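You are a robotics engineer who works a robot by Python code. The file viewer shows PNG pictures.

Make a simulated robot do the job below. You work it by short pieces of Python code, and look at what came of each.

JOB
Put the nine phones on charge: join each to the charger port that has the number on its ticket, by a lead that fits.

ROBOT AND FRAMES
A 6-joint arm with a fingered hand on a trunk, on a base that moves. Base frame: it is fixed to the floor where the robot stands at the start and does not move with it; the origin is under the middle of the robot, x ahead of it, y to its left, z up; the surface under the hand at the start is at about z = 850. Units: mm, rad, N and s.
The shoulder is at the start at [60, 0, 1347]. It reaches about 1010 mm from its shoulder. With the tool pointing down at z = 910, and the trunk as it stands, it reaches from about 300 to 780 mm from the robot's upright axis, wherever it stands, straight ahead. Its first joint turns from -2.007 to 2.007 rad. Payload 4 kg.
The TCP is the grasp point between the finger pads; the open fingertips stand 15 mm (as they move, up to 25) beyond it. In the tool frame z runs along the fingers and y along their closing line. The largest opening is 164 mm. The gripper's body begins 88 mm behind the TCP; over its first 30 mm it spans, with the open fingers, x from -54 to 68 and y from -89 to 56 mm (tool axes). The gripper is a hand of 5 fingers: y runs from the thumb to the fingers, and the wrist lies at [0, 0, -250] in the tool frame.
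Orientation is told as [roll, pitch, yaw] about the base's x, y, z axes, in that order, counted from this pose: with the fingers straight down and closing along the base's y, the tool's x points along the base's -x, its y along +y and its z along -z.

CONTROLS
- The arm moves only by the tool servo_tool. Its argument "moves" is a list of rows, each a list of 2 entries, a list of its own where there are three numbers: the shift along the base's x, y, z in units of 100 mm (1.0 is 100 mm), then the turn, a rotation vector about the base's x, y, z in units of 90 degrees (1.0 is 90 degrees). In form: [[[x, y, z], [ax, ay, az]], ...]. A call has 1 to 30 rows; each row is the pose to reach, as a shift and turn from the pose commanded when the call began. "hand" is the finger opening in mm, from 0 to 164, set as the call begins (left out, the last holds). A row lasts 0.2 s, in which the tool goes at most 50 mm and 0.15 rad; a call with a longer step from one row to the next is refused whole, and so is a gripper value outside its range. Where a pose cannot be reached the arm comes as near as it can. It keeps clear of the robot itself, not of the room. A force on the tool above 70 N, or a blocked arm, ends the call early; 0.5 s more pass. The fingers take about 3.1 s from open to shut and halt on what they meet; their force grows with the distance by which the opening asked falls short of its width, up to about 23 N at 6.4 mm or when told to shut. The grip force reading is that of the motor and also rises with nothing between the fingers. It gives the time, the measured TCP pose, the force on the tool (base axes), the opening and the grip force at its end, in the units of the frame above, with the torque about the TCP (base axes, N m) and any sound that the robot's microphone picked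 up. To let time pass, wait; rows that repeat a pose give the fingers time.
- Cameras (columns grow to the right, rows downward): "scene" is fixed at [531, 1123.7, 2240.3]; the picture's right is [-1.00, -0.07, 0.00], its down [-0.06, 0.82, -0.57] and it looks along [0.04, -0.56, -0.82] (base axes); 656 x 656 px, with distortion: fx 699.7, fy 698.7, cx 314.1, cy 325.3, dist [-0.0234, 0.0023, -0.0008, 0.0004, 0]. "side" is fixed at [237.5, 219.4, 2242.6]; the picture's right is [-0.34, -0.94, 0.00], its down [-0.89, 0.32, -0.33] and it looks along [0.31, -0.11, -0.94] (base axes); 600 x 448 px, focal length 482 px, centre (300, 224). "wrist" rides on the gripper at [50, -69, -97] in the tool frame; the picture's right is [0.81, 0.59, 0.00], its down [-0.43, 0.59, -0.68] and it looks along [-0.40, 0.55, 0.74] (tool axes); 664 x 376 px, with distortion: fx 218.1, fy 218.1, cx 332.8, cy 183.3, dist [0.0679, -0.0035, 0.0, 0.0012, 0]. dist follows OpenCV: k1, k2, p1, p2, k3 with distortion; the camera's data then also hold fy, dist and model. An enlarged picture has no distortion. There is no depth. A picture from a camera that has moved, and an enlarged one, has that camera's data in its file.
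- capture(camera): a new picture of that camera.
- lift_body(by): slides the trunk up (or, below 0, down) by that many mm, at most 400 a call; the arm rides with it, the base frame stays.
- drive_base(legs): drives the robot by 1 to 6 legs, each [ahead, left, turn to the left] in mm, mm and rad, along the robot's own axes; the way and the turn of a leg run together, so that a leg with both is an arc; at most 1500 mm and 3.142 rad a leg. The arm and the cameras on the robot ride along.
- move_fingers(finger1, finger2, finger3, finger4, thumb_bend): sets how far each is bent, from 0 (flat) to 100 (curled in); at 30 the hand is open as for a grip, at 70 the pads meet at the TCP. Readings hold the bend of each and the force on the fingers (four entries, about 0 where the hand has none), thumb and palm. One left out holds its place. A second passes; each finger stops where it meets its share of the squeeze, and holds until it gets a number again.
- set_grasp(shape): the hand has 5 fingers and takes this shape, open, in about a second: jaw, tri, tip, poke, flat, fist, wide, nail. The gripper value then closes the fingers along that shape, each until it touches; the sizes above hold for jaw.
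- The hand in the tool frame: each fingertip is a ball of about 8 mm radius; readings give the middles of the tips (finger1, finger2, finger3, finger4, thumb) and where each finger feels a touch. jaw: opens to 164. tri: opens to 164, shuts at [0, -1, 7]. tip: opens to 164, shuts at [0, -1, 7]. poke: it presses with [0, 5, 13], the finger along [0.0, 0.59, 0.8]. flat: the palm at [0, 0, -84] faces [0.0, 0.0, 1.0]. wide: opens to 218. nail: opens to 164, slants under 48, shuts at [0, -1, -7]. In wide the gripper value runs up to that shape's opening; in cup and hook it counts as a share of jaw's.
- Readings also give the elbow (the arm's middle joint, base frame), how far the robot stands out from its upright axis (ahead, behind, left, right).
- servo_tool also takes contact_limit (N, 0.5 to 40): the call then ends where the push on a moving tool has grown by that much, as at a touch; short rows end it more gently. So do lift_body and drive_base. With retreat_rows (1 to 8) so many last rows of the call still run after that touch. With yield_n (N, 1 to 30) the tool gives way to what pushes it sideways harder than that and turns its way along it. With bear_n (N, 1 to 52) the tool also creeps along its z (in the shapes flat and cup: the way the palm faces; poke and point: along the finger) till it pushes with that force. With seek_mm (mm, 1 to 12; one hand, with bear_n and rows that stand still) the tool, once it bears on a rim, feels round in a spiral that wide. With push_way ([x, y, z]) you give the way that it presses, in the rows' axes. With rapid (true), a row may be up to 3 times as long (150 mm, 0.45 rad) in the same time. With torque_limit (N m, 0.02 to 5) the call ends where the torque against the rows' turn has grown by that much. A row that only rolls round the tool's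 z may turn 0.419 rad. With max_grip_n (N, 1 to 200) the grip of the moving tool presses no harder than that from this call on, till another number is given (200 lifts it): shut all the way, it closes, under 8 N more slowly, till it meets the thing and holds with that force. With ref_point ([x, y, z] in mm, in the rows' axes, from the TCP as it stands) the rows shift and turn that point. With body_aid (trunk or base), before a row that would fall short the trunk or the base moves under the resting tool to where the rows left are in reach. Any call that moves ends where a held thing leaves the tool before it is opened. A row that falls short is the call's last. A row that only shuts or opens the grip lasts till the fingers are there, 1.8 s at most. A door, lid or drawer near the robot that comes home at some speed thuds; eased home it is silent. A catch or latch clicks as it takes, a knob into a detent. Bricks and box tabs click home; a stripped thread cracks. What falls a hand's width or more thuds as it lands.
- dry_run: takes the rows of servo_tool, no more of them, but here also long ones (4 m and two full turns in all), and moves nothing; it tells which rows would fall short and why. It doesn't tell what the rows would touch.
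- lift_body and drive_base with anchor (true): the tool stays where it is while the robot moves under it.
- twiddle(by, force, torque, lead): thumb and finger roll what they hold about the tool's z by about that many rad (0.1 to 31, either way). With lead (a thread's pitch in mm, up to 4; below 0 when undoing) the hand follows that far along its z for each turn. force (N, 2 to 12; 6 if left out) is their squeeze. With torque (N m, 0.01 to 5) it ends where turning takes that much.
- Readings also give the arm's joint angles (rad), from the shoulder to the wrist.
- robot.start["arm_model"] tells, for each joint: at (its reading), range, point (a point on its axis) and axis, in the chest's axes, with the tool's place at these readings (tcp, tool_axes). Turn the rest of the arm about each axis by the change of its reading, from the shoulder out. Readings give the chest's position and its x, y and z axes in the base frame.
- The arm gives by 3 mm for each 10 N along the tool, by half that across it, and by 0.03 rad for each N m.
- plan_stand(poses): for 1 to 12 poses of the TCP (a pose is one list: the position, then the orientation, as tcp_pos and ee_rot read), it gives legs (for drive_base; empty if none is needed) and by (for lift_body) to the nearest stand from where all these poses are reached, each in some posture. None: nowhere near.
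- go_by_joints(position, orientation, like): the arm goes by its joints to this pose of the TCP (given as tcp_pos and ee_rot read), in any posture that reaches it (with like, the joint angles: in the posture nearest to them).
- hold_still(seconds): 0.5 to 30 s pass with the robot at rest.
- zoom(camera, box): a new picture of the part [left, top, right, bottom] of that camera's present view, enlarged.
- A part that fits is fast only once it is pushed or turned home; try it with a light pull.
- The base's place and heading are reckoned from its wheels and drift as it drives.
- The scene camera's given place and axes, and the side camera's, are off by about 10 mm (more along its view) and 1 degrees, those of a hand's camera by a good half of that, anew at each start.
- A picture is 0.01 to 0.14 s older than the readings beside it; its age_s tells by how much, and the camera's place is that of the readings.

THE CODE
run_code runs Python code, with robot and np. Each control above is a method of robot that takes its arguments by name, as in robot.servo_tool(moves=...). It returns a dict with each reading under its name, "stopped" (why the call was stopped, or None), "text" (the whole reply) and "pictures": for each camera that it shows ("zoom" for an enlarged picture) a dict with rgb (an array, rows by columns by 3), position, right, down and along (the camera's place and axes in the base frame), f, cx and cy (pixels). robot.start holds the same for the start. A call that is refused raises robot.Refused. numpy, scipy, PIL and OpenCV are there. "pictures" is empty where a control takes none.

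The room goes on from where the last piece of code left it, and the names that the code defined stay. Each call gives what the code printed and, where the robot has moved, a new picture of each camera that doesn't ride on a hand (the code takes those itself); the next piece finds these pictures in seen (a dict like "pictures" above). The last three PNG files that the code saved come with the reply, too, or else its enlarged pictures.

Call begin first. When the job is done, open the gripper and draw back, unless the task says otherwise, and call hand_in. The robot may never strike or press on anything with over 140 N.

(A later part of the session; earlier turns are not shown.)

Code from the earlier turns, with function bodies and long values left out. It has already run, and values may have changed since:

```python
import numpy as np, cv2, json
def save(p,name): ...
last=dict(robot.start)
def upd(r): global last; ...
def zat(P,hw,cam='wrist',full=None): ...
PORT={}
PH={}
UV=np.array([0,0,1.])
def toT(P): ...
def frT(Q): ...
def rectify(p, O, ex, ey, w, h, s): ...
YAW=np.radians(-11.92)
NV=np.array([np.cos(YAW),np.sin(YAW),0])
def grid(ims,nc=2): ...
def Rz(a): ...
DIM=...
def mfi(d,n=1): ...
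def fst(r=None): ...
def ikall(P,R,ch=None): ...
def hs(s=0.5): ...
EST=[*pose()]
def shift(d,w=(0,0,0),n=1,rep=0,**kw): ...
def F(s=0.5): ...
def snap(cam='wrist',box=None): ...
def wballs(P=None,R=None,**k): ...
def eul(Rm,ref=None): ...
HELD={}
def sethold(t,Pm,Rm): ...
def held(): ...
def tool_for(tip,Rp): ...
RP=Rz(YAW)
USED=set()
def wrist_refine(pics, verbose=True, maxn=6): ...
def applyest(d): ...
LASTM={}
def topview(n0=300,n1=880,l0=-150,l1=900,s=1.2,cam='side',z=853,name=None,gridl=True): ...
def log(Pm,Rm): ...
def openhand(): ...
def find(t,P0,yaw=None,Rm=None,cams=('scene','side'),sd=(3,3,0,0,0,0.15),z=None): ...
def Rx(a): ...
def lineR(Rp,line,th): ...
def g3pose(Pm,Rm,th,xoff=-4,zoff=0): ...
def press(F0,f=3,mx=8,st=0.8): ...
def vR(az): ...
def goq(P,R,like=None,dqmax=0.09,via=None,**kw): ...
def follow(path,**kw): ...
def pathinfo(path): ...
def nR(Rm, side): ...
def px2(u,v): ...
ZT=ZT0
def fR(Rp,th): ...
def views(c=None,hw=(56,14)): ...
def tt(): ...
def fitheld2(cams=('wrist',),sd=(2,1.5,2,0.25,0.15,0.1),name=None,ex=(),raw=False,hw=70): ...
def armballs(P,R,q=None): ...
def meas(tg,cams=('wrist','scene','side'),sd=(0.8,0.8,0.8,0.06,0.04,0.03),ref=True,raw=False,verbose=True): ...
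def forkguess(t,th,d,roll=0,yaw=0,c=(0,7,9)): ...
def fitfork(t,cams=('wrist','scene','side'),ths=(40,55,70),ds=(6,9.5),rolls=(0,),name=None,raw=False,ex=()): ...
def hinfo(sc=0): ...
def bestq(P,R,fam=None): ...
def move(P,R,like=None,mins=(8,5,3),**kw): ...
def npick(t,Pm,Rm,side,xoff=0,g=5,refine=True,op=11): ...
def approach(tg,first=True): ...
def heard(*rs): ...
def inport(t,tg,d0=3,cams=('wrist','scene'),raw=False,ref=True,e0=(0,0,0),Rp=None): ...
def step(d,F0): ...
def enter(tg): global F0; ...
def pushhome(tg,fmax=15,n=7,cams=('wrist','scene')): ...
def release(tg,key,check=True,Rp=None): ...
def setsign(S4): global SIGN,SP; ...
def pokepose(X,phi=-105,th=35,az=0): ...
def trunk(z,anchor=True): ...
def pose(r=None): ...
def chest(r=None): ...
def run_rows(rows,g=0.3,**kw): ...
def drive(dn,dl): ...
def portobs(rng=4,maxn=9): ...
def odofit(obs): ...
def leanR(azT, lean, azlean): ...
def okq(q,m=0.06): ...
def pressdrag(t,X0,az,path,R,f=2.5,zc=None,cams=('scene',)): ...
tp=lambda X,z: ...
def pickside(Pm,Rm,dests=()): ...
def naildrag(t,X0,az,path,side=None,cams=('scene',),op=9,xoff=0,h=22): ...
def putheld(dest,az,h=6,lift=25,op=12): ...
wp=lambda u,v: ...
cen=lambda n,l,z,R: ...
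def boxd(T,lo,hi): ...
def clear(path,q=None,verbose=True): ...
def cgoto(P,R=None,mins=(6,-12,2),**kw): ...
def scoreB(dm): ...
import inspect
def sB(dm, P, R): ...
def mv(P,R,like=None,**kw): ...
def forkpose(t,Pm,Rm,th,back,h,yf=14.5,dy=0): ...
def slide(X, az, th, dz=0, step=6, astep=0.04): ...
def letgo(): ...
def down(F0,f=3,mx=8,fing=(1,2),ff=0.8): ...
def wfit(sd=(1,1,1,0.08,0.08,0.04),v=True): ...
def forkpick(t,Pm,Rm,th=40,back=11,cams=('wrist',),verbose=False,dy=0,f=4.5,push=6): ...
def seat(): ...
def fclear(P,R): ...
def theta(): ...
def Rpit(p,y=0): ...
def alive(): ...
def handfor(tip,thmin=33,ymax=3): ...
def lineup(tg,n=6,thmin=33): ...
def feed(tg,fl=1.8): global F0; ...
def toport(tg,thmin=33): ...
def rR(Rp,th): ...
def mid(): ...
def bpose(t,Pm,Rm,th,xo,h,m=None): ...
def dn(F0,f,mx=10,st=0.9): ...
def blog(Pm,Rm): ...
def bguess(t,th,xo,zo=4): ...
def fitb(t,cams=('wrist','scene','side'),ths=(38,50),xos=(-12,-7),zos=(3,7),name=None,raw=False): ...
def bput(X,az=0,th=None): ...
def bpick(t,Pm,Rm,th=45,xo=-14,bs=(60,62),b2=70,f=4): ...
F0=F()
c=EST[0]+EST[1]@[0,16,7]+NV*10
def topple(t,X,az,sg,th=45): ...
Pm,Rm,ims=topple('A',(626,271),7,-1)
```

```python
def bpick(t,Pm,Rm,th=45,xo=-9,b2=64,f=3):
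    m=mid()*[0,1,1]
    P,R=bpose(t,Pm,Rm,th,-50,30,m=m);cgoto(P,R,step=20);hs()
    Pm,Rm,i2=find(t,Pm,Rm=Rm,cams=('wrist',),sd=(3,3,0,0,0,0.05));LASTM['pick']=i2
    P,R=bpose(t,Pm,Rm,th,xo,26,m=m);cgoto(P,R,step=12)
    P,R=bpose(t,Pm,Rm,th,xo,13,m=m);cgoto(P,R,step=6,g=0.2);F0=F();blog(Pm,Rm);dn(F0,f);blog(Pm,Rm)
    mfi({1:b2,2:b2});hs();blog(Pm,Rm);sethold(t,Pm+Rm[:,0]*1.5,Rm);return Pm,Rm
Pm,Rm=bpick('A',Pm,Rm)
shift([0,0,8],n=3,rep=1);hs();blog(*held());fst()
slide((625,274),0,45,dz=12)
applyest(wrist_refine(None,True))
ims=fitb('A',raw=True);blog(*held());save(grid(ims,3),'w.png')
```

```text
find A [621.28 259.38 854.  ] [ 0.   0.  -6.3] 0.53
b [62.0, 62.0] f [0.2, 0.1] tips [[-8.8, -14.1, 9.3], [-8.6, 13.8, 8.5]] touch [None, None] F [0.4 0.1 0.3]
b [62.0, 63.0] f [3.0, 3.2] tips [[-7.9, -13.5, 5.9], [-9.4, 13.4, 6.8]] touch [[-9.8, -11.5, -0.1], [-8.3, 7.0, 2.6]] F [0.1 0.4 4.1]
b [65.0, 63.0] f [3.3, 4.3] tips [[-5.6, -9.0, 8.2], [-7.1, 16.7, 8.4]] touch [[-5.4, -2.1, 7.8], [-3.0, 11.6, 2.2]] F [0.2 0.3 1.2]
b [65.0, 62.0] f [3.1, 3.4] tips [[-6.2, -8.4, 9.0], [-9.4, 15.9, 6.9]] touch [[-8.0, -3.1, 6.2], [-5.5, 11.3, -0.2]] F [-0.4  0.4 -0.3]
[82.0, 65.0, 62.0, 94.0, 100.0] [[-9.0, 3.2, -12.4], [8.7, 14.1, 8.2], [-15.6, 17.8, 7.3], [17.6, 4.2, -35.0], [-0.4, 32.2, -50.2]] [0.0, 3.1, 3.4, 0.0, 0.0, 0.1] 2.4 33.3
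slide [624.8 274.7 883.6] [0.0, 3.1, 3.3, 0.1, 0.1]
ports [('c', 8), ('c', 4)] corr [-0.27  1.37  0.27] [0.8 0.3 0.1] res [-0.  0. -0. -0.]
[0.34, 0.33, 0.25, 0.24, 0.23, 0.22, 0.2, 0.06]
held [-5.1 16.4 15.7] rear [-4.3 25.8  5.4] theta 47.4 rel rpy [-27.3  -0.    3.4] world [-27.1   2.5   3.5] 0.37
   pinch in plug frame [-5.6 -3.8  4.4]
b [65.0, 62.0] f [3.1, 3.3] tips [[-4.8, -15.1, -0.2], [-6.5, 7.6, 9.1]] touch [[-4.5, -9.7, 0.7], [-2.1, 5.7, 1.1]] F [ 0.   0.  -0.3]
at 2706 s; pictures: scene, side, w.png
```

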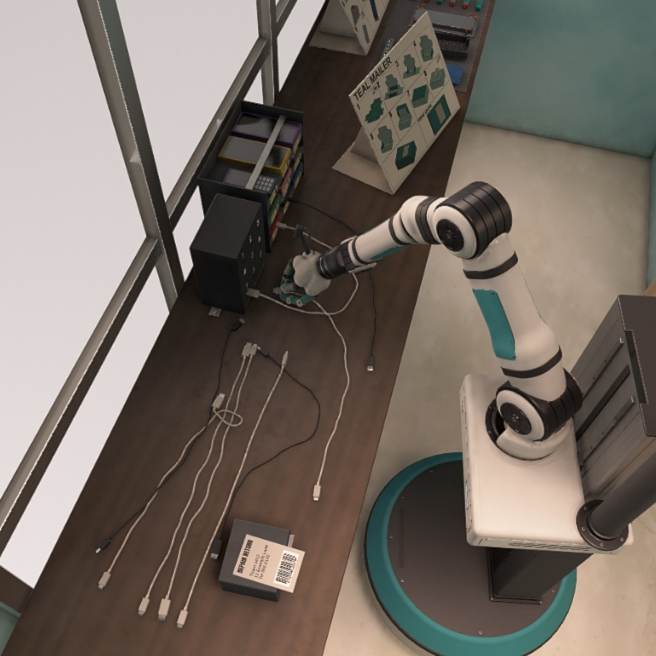

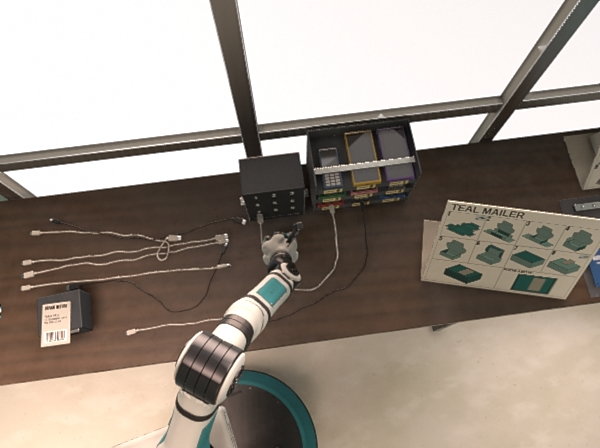

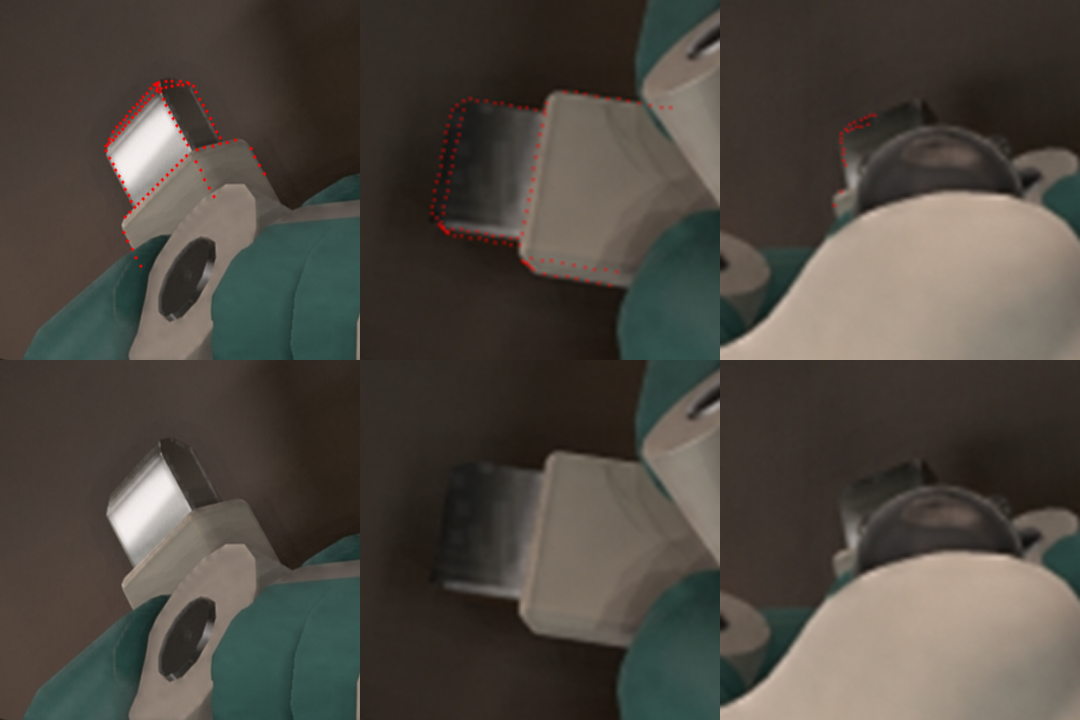

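```python
tg=PORT[8]
def handfor(tip,thmin=0,ymax=90): return tool_for(tip,RP)+(RP,)
P,R,_=handfor(tg-25*NV);print([q.round(2) for q in ikall(P,R)],fclear(*tool_for(tg+9*NV,RP)))
cgoto(P,R,step=8,astep=0.05);hs(0.6);fst()
ims=meas(tg,cams=('wrist','scene','side'),sd=(1.2,1,1.5,0.12,0.1,0.06));hinfo()
P,R,_=handfor(tg-5*NV);cgoto(P,R,step=5,astep=0.03,g=0.1,mins=(6,-12,-1));hs(0.6)
ok,i2=lineup(tg);print(ok);fst()
save(grid(ims+i2,3),'w.png')
```

```text
[array([ 0.93,  0.73,  0.  ,  1.74, -1.7 , -0.76, -1.61]), array([0.93, 0.73, 0.  , 1.74, 1.44, 0.76, 1.53])] [(9, 9.4), (18, 11.1), (2, 14.4), (1, 14.9)]
[81.0, 65.0, 62.0, 93.0, 100.0] [[-7.6, 2.9, -11.6], [8.7, 14.1, 8.2], [-17.0, 19.3, 7.6], [17.9, 5.0, -35.2], [0.4, 30.4, -51.0]] [0.1, 3.1, 3.0, 0.0, 0.0, 0.0] 3.1 34.5
ports [('c', 8), ('c', 9), ('c', 5), ('c', 4), ('c', 2)] corr [ 0.49 -1.4  -0.19] [-0.8 -0.3 -0.7] res [ 0.  0. -0. -0.  0. -0.  0. -0. -0.  0.]
tip [-24.41  -1.99   0.52] rpy [ 0.9 -2.5 -0.3] sc 0.36 held [-5.  16.5 15.9]
held [-5.  16.5 15.9] rear [-4.  26.3  6. ] theta 45.2 rel rpy [-26.2  -0.    4.2] world [ 0.9 -2.5 -0.3] 0
tip [-6.42  0.23  1.68] rpy [-0.3 -1.3 -0.3] sc 0.37 held [-4.8 16.5 16.1]
tip [-3.69 -0.33 -0.64] rpy [-1.2 -0.9 -0.9] sc 0.41 held [-5.  16.4 16. ]
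True
[82.0, 65.0, 62.0, 94.0, 100.0] [[-7.6, 2.9, -11.6], [8.7, 14.1, 8.2], [-17.0, 19.3, 7.6], [18.2, 4.7, -35.4], [0.5, 32.4, -50.3]] [0.0, 3.1, 3.2, 0.1, 0.1, 0.1] 2.9 33.5
at 2712 s; pictures: scene, side, w.png
```

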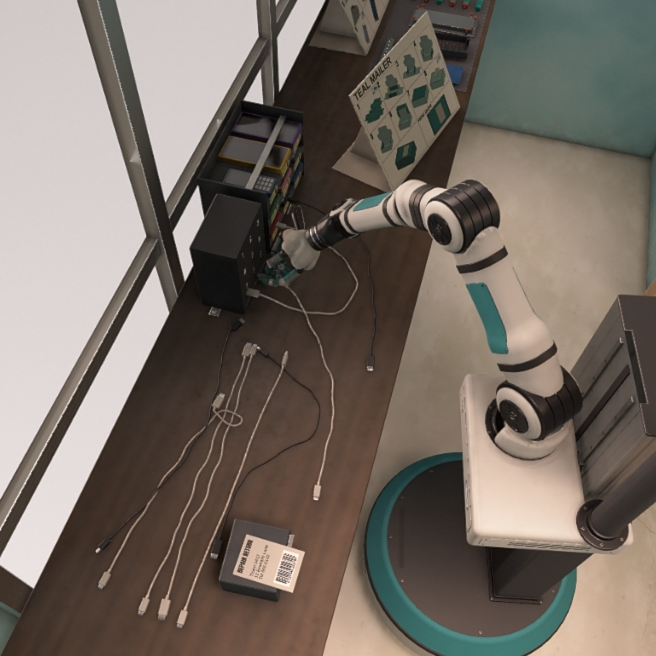

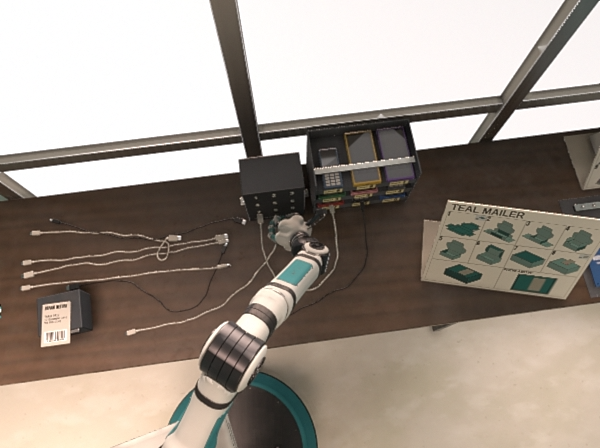

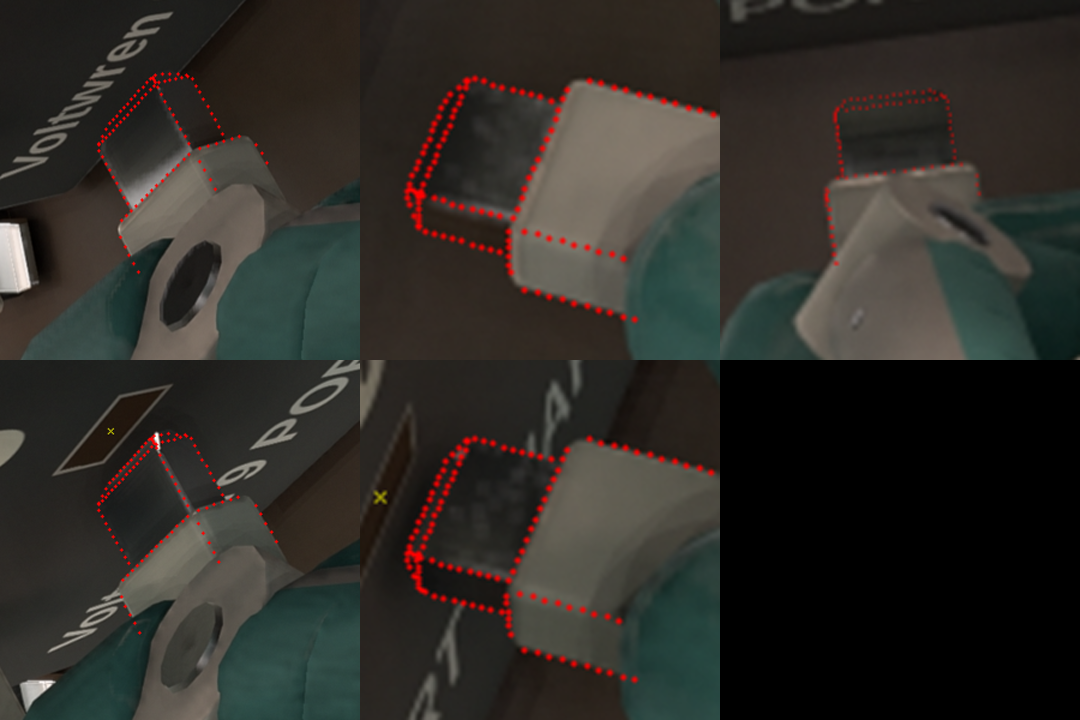

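```python
shift(frT([0,0.2,0.4]),rep=1,g=0)
ok,ims=feed(tg);print(ok);fst()
if ok:
  for k in range(3):
    Fm,h,r=step([1.5,0,0],F0)
    if h: break
  ims+=inport('A',tg,3,e0=eul(held()[1]));fst();blog(*held())
save(grid(ims,2),'w.png')
```

```text
[3.7 0.  0. ] F [-0.9  0.2 -0.2] [0.1, 3.0, 3.3, 0.0, 0.0] [] 
[1.3 0.  0. ] F [-2.  -0.5 -0. ] [0.0, 3.1, 3.4, 0.0, 0.1] [] 
  in port: tip [ 1.2 -0.6 -0.1] rpy [-3.7  0.3 -1.7] 0.44 rear [-4.1 27.   6. ]
True
[81.0, 65.0, 62.0, 93.0, 100.0] [[-7.8, 3.5, -11.9], [9.3, 14.6, 6.9], [-15.3, 19.0, 7.6], [17.3, 4.7, -34.2], [-0.5, 31.8, -51.0]] [0.0, 3.1, 3.4, 0.0, 0.1, 0.0] 3.4 34.3
[1.5 0.  0. ] F [-2.4 -0.4 -0.2] [0.0, 3.0, 3.2, 0.0, 0.1] [] 
[1.5 0.  0. ] F [-2.8 -0.3 -0. ] [0.1, 3.0, 3.4, 0.1, 0.1] [] 
[1.5 0.  0. ] F [-2.6 -0.1 -0.7] [0.0, 3.4, 3.7, 0.0, 0.0] [] 
  in port: tip [1.  1.6 3. ] rpy [-9.  -6.3  1.5] 0.28 rear [-3.4 31.8  3.4]
[82.0, 65.0, 61.0, 94.0, 100.0] [[-9.3, 2.8, -11.5], [8.6, 14.3, 8.1], [-15.1, 19.3, 7.8], [17.9, 5.5, -35.1], [0.2, 31.4, -50.6]] [0.0, 3.4, 3.7, 0.0, 0.0, 0.0] 3.7 33.5
b [65.0, 61.0] f [3.4, 3.7] tips [[0.5, -16.2, -1.9], [0.0, 5.3, 9.4]] touch [[1.3, -10.1, -3.0], [2.4, 6.1, 1.0]] F [-2.6  0.3 -0.5]
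at 2718 s; pictures: scene, side, w.png
```

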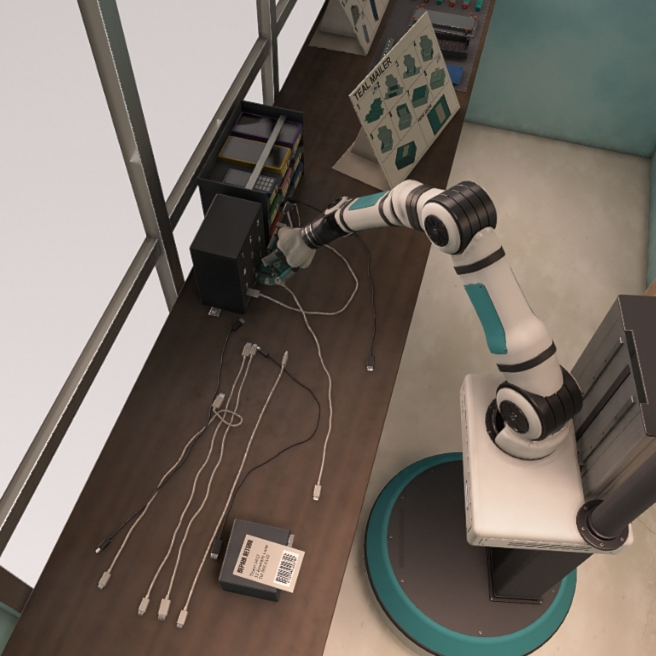

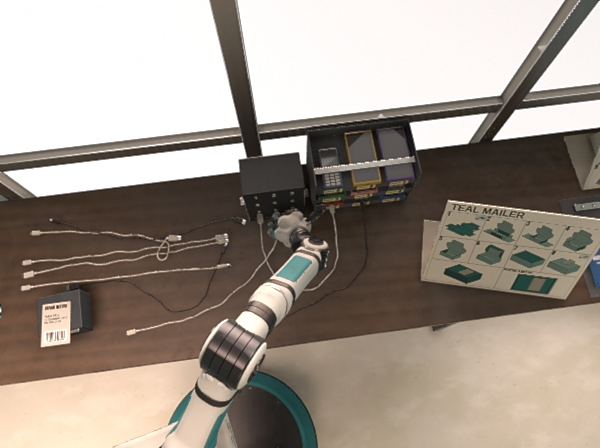

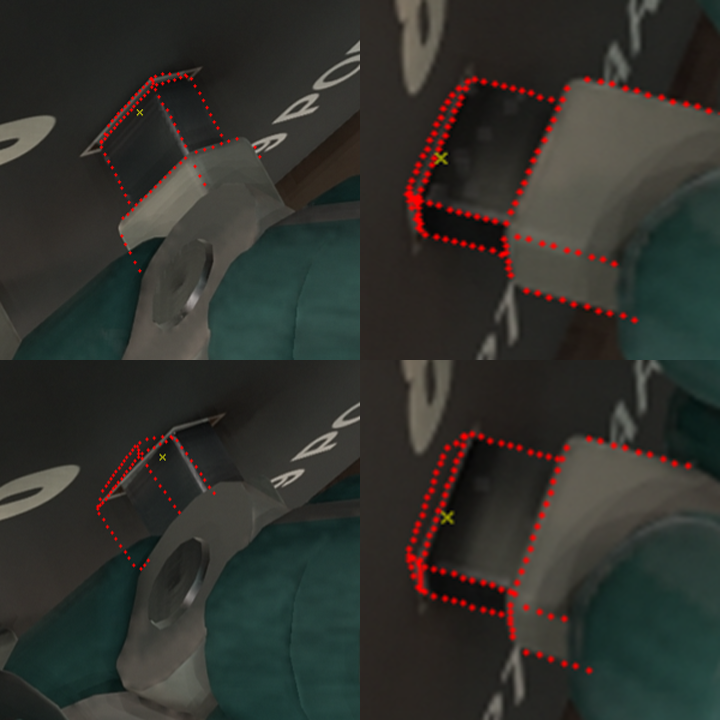

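```python
for k,(a,b) in enumerate([(66,64),(66,65),(67,66)]):
    mfi({1:a,2:b});Fm=toT(F(0.5)-F0);print(Fm.round(1));fst()
ims=inport('A',tg,2.5,e0=(-4,-2,0),cams=('wrist','scene','side'));blog(*held())
save(grid(ims,3),'w.png')
```

```text
[ 0.  -0.4  0.1]
[81.0, 67.0, 60.0, 93.0, 100.0] [[-7.7, 2.2, -11.9], [7.8, 12.9, 6.0], [-14.4, 23.7, 8.0], [18.2, 5.5, -34.0], [0.8, 30.0, -51.5]] [0.0, 4.5, 5.1, 0.0, 0.1, 0.0] 4.4 34.3
[-0.1 -0.6 -0.4]
[81.0, 66.0, 67.0, 93.0, 100.0] [[-7.7, 2.2, -11.9], [8.8, 13.2, 6.3], [-12.5, 7.0, 5.8], [18.2, 5.5, -34.0], [-0.2, 31.1, -51.0]] [0.0, 0.0, 0.0, 0.0, 0.0, 0.0] 0.1 34.2
[-0.1 -0.2 -0.6]
[82.0, 67.0, 66.0, 94.0, 100.0] [[-8.7, 3.6, -12.4], [7.6, 12.3, 7.0], [-8.4, 12.7, 6.4], [17.5, 5.5, -34.9], [-0.3, 32.3, -50.0]] [0.1, 0.0, 0.0, 0.0, 0.0, 0.0] 0.0 34.1
  in port: tip [ 1.4  0.3 -0.5] rpy [-0.6  1.8  1.3] 0.17 rear [-3.2 30.2  1.5]
b [67.0, 66.0] f [0.0, 0.0] tips [[1.2, -15.1, 2.9], [1.8, -1.0, 10.4]] touch [None, None] F [ 0.   0.1 -0.6]
at 2724 s; pictures: scene, side, w.png
```

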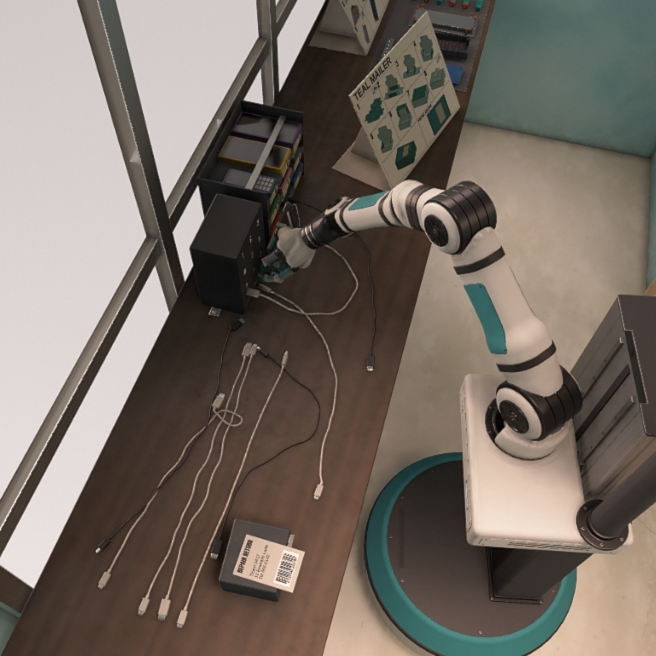

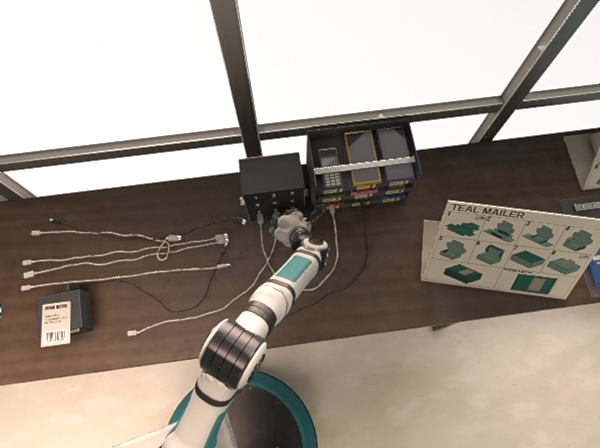

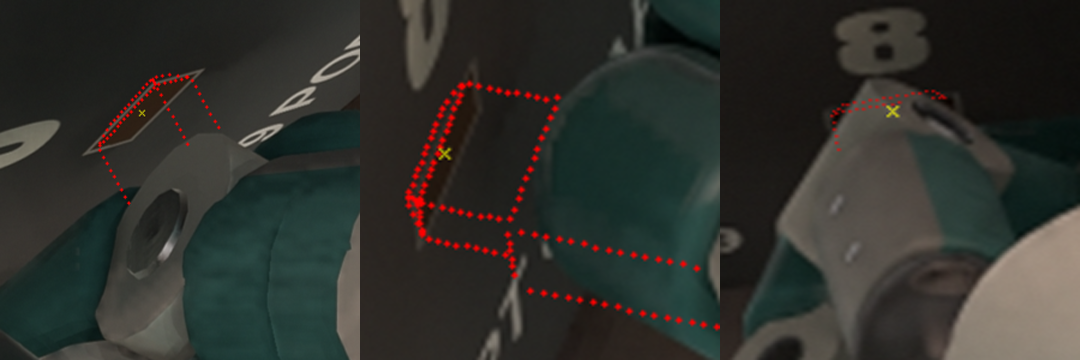

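```python
HELD.clear();cgoto(EST[0]+frT([-60,0,20]),step=15);mv(frT([500,120,1040]),fR(RP,40));mfi({1:54,2:54});mfi({1:58,2:58});hs()
topview(300,730,-60,660,s=1.6,cam='scene',name='w.png');topview(300,730,-60,660,s=1.6,cam='side',name='w2.png')
```

```text
at 2731 s; pictures: scene, side, w.png, w2.png
```

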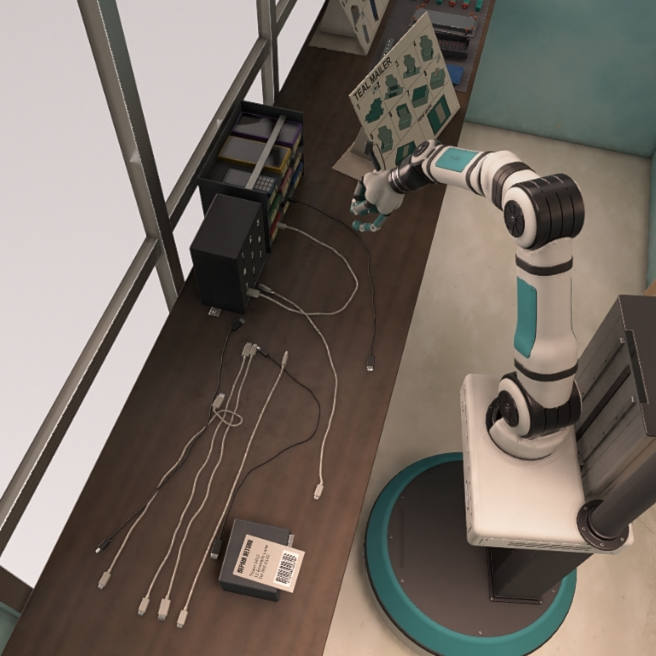

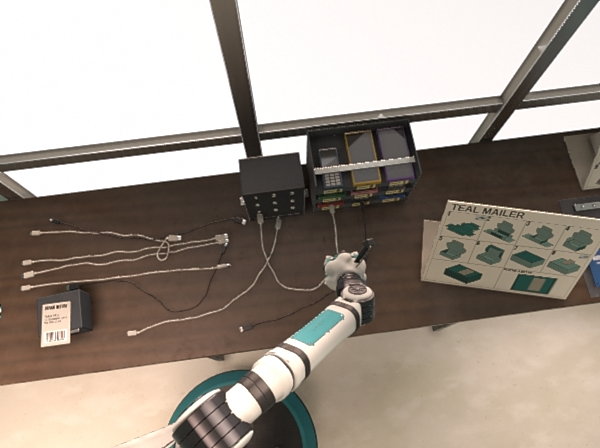

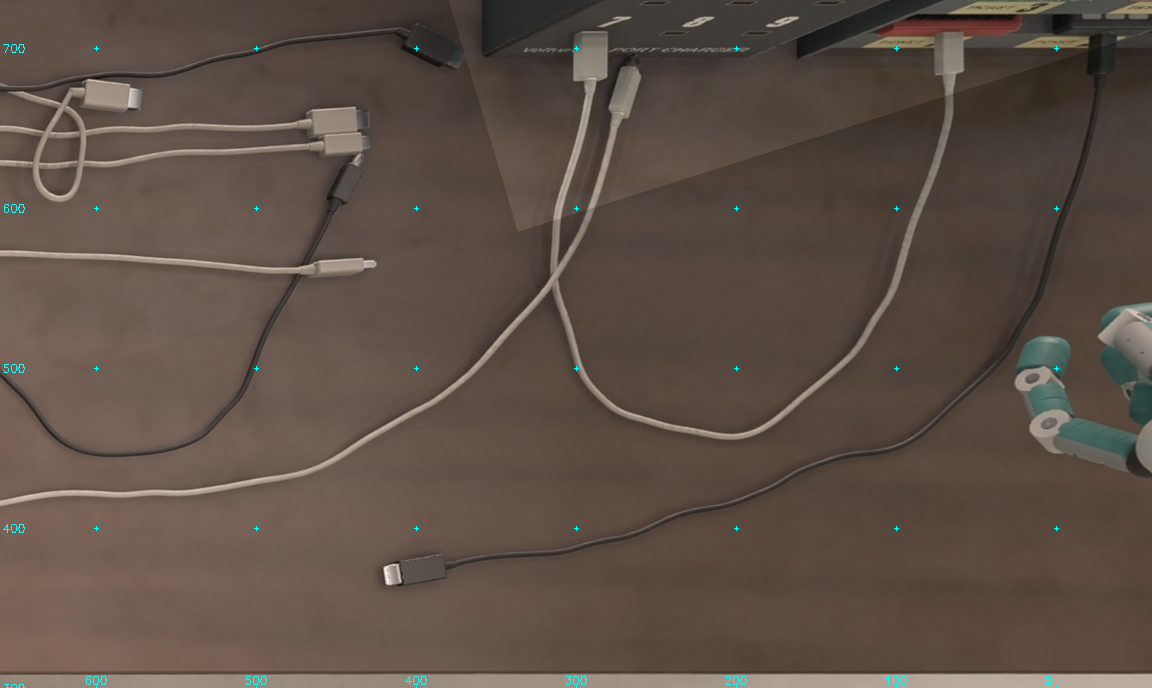

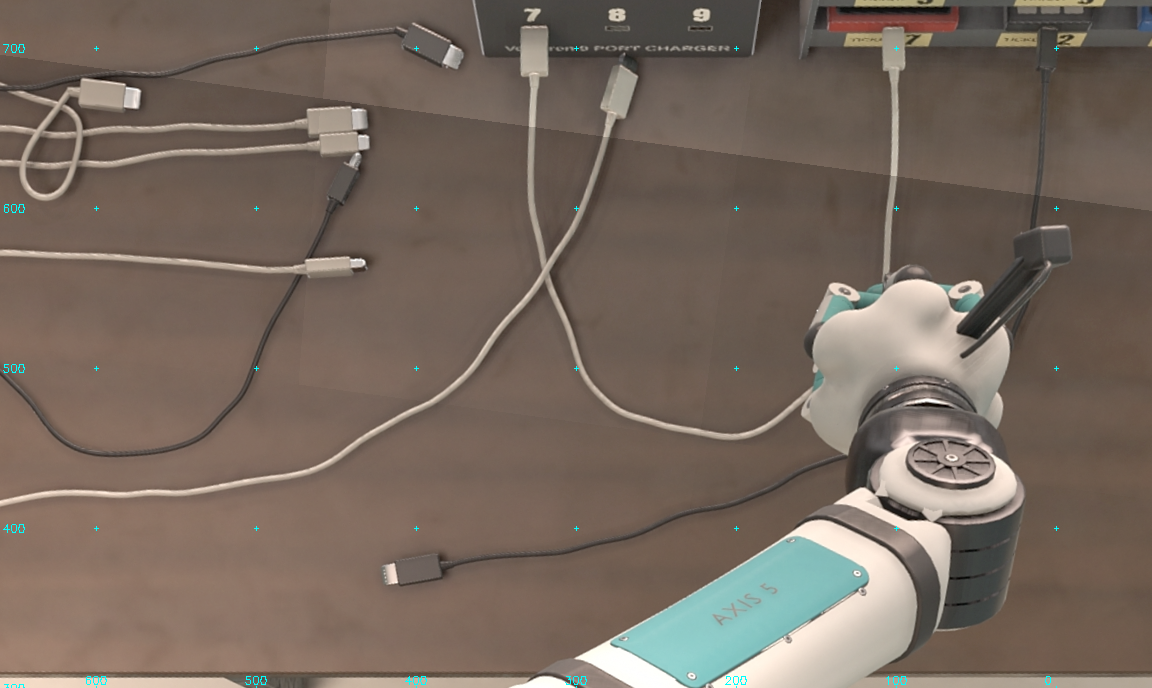

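```python
mfi({1:40,2:40});openhand();fst()
upd(robot.set_grasp(shape='tri'));shift([0,0,0],rep=3,hand=19,max_grip_n=200);hs();shift([0,0,0],rep=1,max_grip_n=5);fst()
mv(frT([620,280,900]),fR(RP,45));hs();applyest(wrist_refine(None,True))
best=None
for ro in(-90,-60,60):
    Pm,Rm,ims=find('A',frT([674,272,858]),Rm=RP@Rz(-0.26)@Rx(np.radians(ro)),cams=('wrist','scene','side'),sd=(2,2,2,0.2,0.05,0.1),z=858)
    save(grid(ims,3),'w%d.png'%(ro+90))
```

```text
[30.0, 30.0, 30.0, 30.0, 30.0] [[85.5, -26.9, 7.7], [53.8, 72.1, 6.8], [-52.8, 72.5, 6.1], [-86.1, -27.8, 6.4], [-0.5, -89.2, 7.2]] [0.0, 0.0, 0.0, 0.0, 0.1, 0.0] 0.0 90.7
[0.0, 66.0, 65.0, 0.0, 65.0] [[111.0, -35.9, -9.8], [10.4, 13.6, 7.1], [-10.2, 13.7, 7.3], [-111.9, -37.3, -10.6], [-0.7, -17.2, 5.4]] [0.1, 0.1, 0.0, 0.0, 0.0, 0.0] 0.0 18.7
follow err 4.9 time: 2752.5
tcp_pos: [660.4, 149.7, 900.7]
ee_rot: [-0.784, 0.004, 1.361]
wrist_force: [0.4, -0.7, -0.1]
ft_torque: [-0.01, -0.02, -0.01]
grip_width:
ports [('c', 8), ('c', 4)] corr [ 0.28  0.42 -0.31] [-0.4  0.2  0.6] res [-0. -0.  0. -0.]
find A [670.82 271.77 856.31] [-103.5   -0.9  -17. ] 0.27
find A [671.53 273.22 856.31] [-14.2  -4.6 -19.8] 0.19
find A [670.52 272.85 857.63] [ 44.    0.4 -16.9] 0.51
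at 2753 s; pictures: scene, side, w0.png, w30.png, w150.png
```

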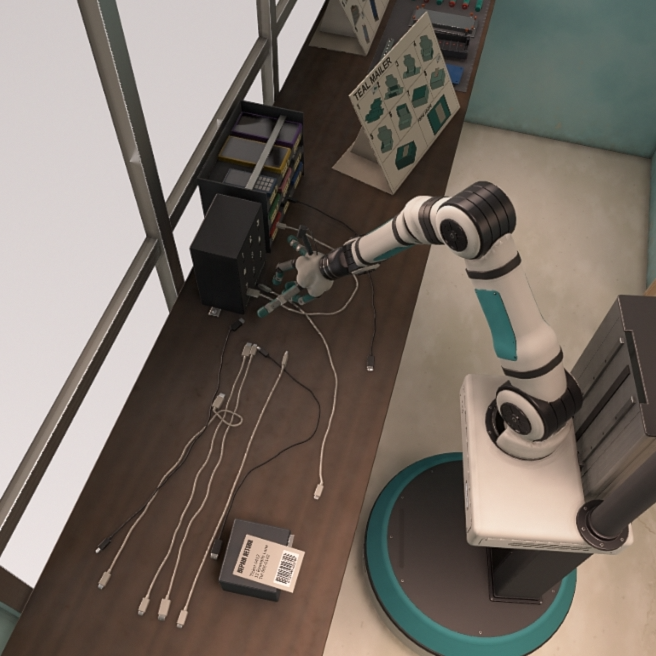

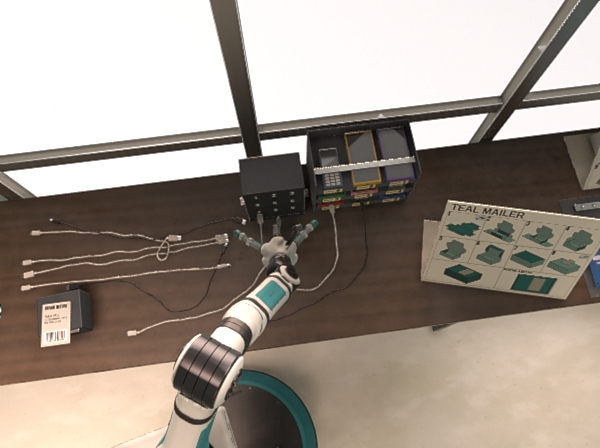

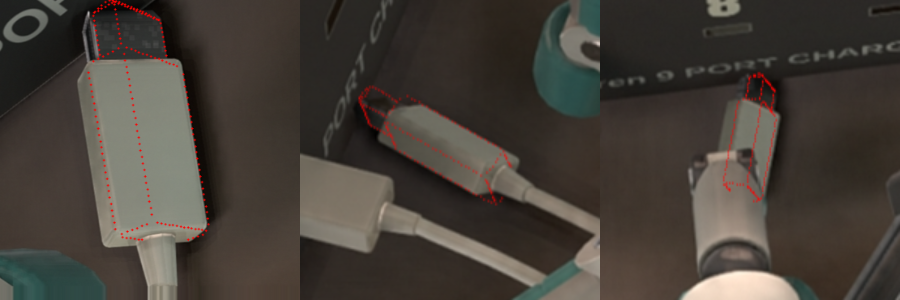

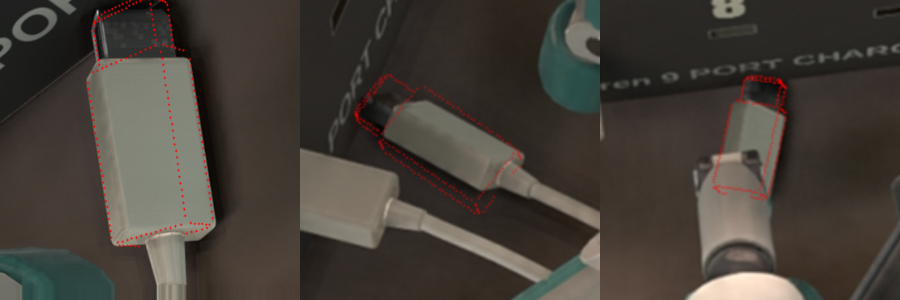

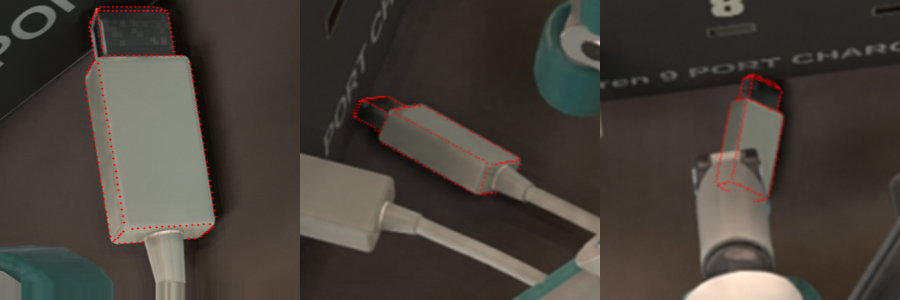

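```python
t='A';Rf=RP@Rz(np.radians(-17))
P,R=forkpose(t,Pm,Rf,48,10,24,dy=8);cgoto(P,R,step=12)
P,R=forkpose(t,Pm,Rf,48,10,12,dy=8);cgoto(P,R,step=6,g=0.2);F0=F();dn(F0,0.8,mx=8);log(Pm,Rf)
for w in(15,11,6):
    shift([0,0,-0.8],rep=1,hand=w,g=0.1);hs();log(Pm,Rf)
    if w>6: dn(F0,0.8,3)
sethold(t,Pm,Rm);shift([0,0,5],n=2,rep=1);slide((615,274),0,48,dz=3);tt()
applyest(wrist_refine(None,True))
ims=fitfork('A',cams=('wrist','scene','side'),ths=(48,58),ds=(7,),rolls=(0,22,45));seat()
save(grid(ims,3),'w.png')
```

```text
goto err 5.2 0.01 time: 2754.1
tcp_pos: [701.8, 143.4, 888.4]
ee_rot: [-0.838, 0.0, 1.217]
wrist_force: [0.0, -0.4, -0.7]
ft_torque: [0.02, 0.02, -0.02]
grip_width: 18.7
finger_force: 0.0
shape: tri
bend: [0.0, 65.0, 6
b [66.0, 66.0, 65.0] f [1.2, 1.3, 0.0] tips [[-23.1, -11.0, 1.3], [-24.9, 8.7, 1.6], [-4.5, 2.7, 24.1]] touch [[-40.3, -23.6, -8.7], [-45.8, 16.2, -8.5], None] F [-0.1 -0.7  1.8]
b [68.0, 68.0, 66.0] f [1.4, 1.0, 0.1] tips [[-22.4, -10.2, 2.9], [-24.8, 9.4, 3.2], [-9.2, 1.7, 20.1]] touch [[-20.0, -4.7, 0.4], [-21.5, 2.6, 2.9], None] F [-2.3 -0.4  0. ]
b [68.0, 68.0, 66.0] f [3.2, 1.6, 0.1] tips [[-21.6, -9.9, 1.4], [-23.8, 9.0, 1.4], [-9.2, 1.5, 17.7]] touch [[-40.4, -21.3, -8.9], [-20.9, 2.0, -0.4], None] F [-3.3 -0.9  2.3]
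b [69.0, 69.0, 67.0] f [5.0, 2.5, 0.0] tips [[-21.5, -9.7, 1.8], [-23.3, 8.6, 0.5], [-10.9, 1.3, 15.9]] touch [[-40.2, -21.5, -8.9], [-21.0, 2.7, 1.2], None] F [-4.5 -0.4  3.9]
slide [615.1 274.1 864.6] [0.0, 1.2, 1.2, 0.0, 0.0]
[[93.7, -30.1, 2.9], [8.8, 10.3, 4.8], [-9.2, 9.3, 5.2], [-93.3, -31.0, 3.7], [-0.2, -9.6, 4.0]] [24.0, 68.0, 69.0, 24.0, 67.0] [0.0, 1.2, 1.2, 0.0, 0.0, 0.0] 
   touch [None, [3.3, 8.9, 6.9], [-2.3, 9.3, 7.5], None, None]
ports [('c', 8)] corr [ 0.23 -0.55 -0.01] [ 0.2  0.  -0.5] res [ 0. -0.]
[0.49, 0.49, 0.48, 0.48, 0.48, 0.47]
held [ 2.1 -3.9 25.6] rear [ 0.3  4.6 14.5] theta 52.7 rel rpy [38.4 -0.  -7.4] world [37.8  4.6 -7.2] 0.49
   fingers behind face 10.7, above axis 1.8, side -0.3 [1.2, 1.2]
at 2785 s; pictures: scene, side, w.png
```

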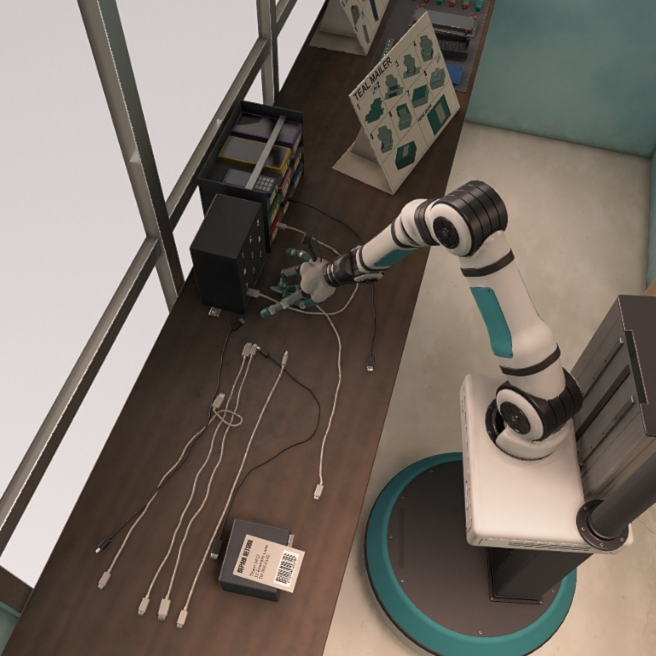

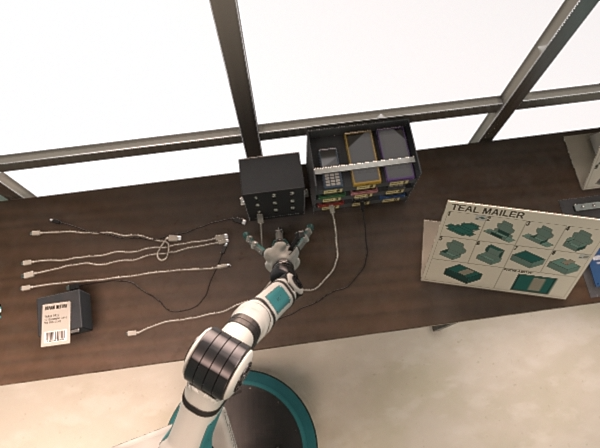

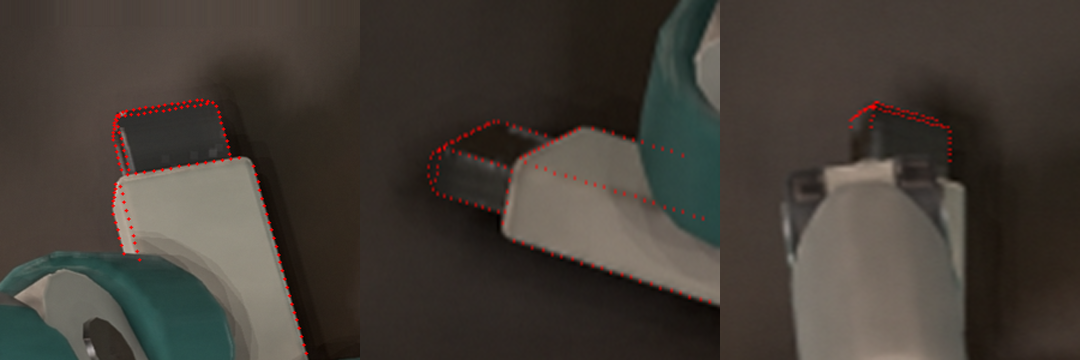

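```python
def plugballs():
    C=[];r=[]
    for k in USED:
        Y=(PORT if k[0]=='c' else PH)[k[1]];L=37 if k[0]=='c' else 33
        for x,rr in zip(np.linspace(3,L,9),[7]*7+[4,3]): C.append(Y-NV*x);r.append(rr+(1 if k[0]=='c' else 0))
    return np.array(C),np.array(r)
def pclear(P,R):
    B=wballs(P,R);C=np.array([c for c,r in B]);rr=np.array([r for c,r in B]);S,sr=plugballs();d=(np.linalg.norm(C[:,None]-S[None],axis=2)-rr[:,None]-sr[None]).min(1);i=np.argsort(d)[:3]
    return [(int(k),round(float(d[k]),1)) for k in i],'table',round((C[:,2]-rr).min()-ZT,1)
for d in(-20,0,9,18):
    P,R=tool_for(tg+NV*d,RP);print(d,pclear(P,R),fclear(P,R),[q.round(2).tolist() for q in ikall(P,R)])
print(np.round(last['joint angles'],2));print([ (i,toT(c).round()) for i,(c,r) in enumerate(wballs(*tool_for(tg,RP))) if i in(0,4,13,18,20,22,27,29,31,40,69)])
save(snap()['rgb'],'w.png')
```

```text
-20 ([(37, 29.2), (38, 29.9), (36, 32.0)], 'table', np.float64(11.8)) [(0, 24.1), (1, 32.6), (2, 41.2), (38, 45.1)] [[0.68, 0.59, 0.0, 2.13, -0.16, -0.58, 2.4]]
0 ([(37, 21.5), (38, 22.4), (36, 24.3)], 'table', np.float64(11.8)) [(0, 4.1), (1, 12.6), (2, 21.2), (38, 25.1)] [[0.66, 0.62, 0.0, 2.07, -0.13, -0.55, 2.39]]
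9 ([(37, 20.7), (38, 21.9), (36, 23.5)], 'table', np.float64(11.8)) [(0, -4.9), (1, 3.6), (2, 12.2), (38, 16.1)] [[0.66, 0.63, 0.0, 2.05, -0.12, -0.54, 2.39]]
18 ([(37, 20.8), (38, 21.9), (36, 23.5)], 'table', np.float64(11.8)) [(0, -9.5), (1, -5.4), (2, 3.2), (38, 7.1)] [[0.65, 0.64, 0.0, 2.02, -0.11, -0.52, 2.38]]
[ 0.85  0.66  0.    2.   -1.1  -0.52 -2.55]
[(0, array([680., 224., 986.])), (4, array([633., 252., 996.])), (13, array([597., 248., 929.])), (18, array([645., 281., 899.])), (20, array([624., 284., 895.])), (22, array([590., 293., 894.])), (27, array([657., 369., 871.])), (29, array([640., 367., 885.])), (31, array([615., 364., 908.])), (40, array([647., 320., 962.])), (69, array([ 619.,  308., 1043.]))]
at 2787 s; pictures: w.png
```

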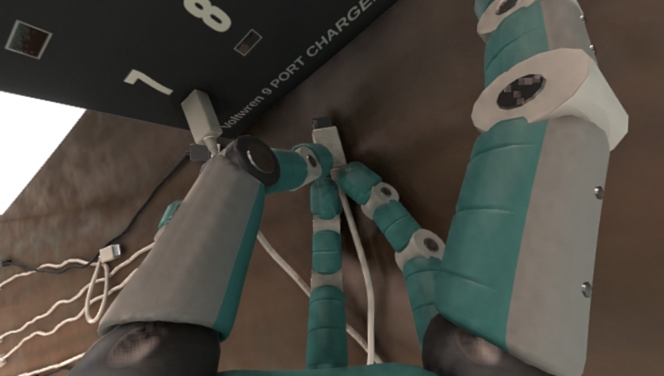

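```python
slide((540,255),5,44,dz=10);slide((462,235),8,43,dz=0);hs();tt()
ims=wfit();seat()
def under(z=ZT+2,w=90,s=6):
    Pm,Rm=held();x=Rm[:,0]*[1,1,0];x/=np.linalg.norm(x);y=np.cross(UV,x);O=Pm-Rm[:,0]*DIM[HELD['t']]['L']/2;O[2]=z
    zz=zat(O,130);im,ok=rectify(zz,O,-y,-x,w,w,s);im=im.copy()
    for a in range(-40,41,10):
        for b in range(-40,41,10): cv2.drawMarker(im,(int((w/2-b)*s),int((w/2-a)*s)),(0,255,255) if a or b else (255,0,0),cv2.MARKER_CROSS,6,1)
    return im
save(grid([cv2.resize(ims[0],(540,540)),under()],2),'w.png');topview(300,730,-60,760,s=1.3,cam='scene',name='w2.png')
```

```text
slide [539.7 254.8 874. ] [0.0, 1.3, 1.1, 0.1, 0.0]
slide [461.9 234.7 874.3] [0.0, 1.3, 1.3, 0.1, 0.1]
[[93.7, -30.1, 2.9], [8.8, 10.3, 4.8], [-9.2, 9.3, 5.2], [-93.3, -31.0, 3.7], [-0.2, -9.6, 4.0]] [24.0, 68.0, 69.0, 24.0, 67.0] [0.0, 1.3, 1.1, 0.0, 0.1, 0.0] 
   touch [None, [2.7, 8.9, 7.5], [-2.6, 8.8, 6.9], None, None]
2797.9 [1.3, 1.1] held [ 2.1 -4.1 26.4] rear [ 0.9  3.2 14.5] theta 58.4 rel rpy [40.8  0.  -4.7] world [39.7 15.3  3.2] 0.5
   fingers behind face 11.6, above axis -0.6, side 0.3 [1.3, 1.1]
at 2802 s; pictures: scene, side, w.png, w2.png
```

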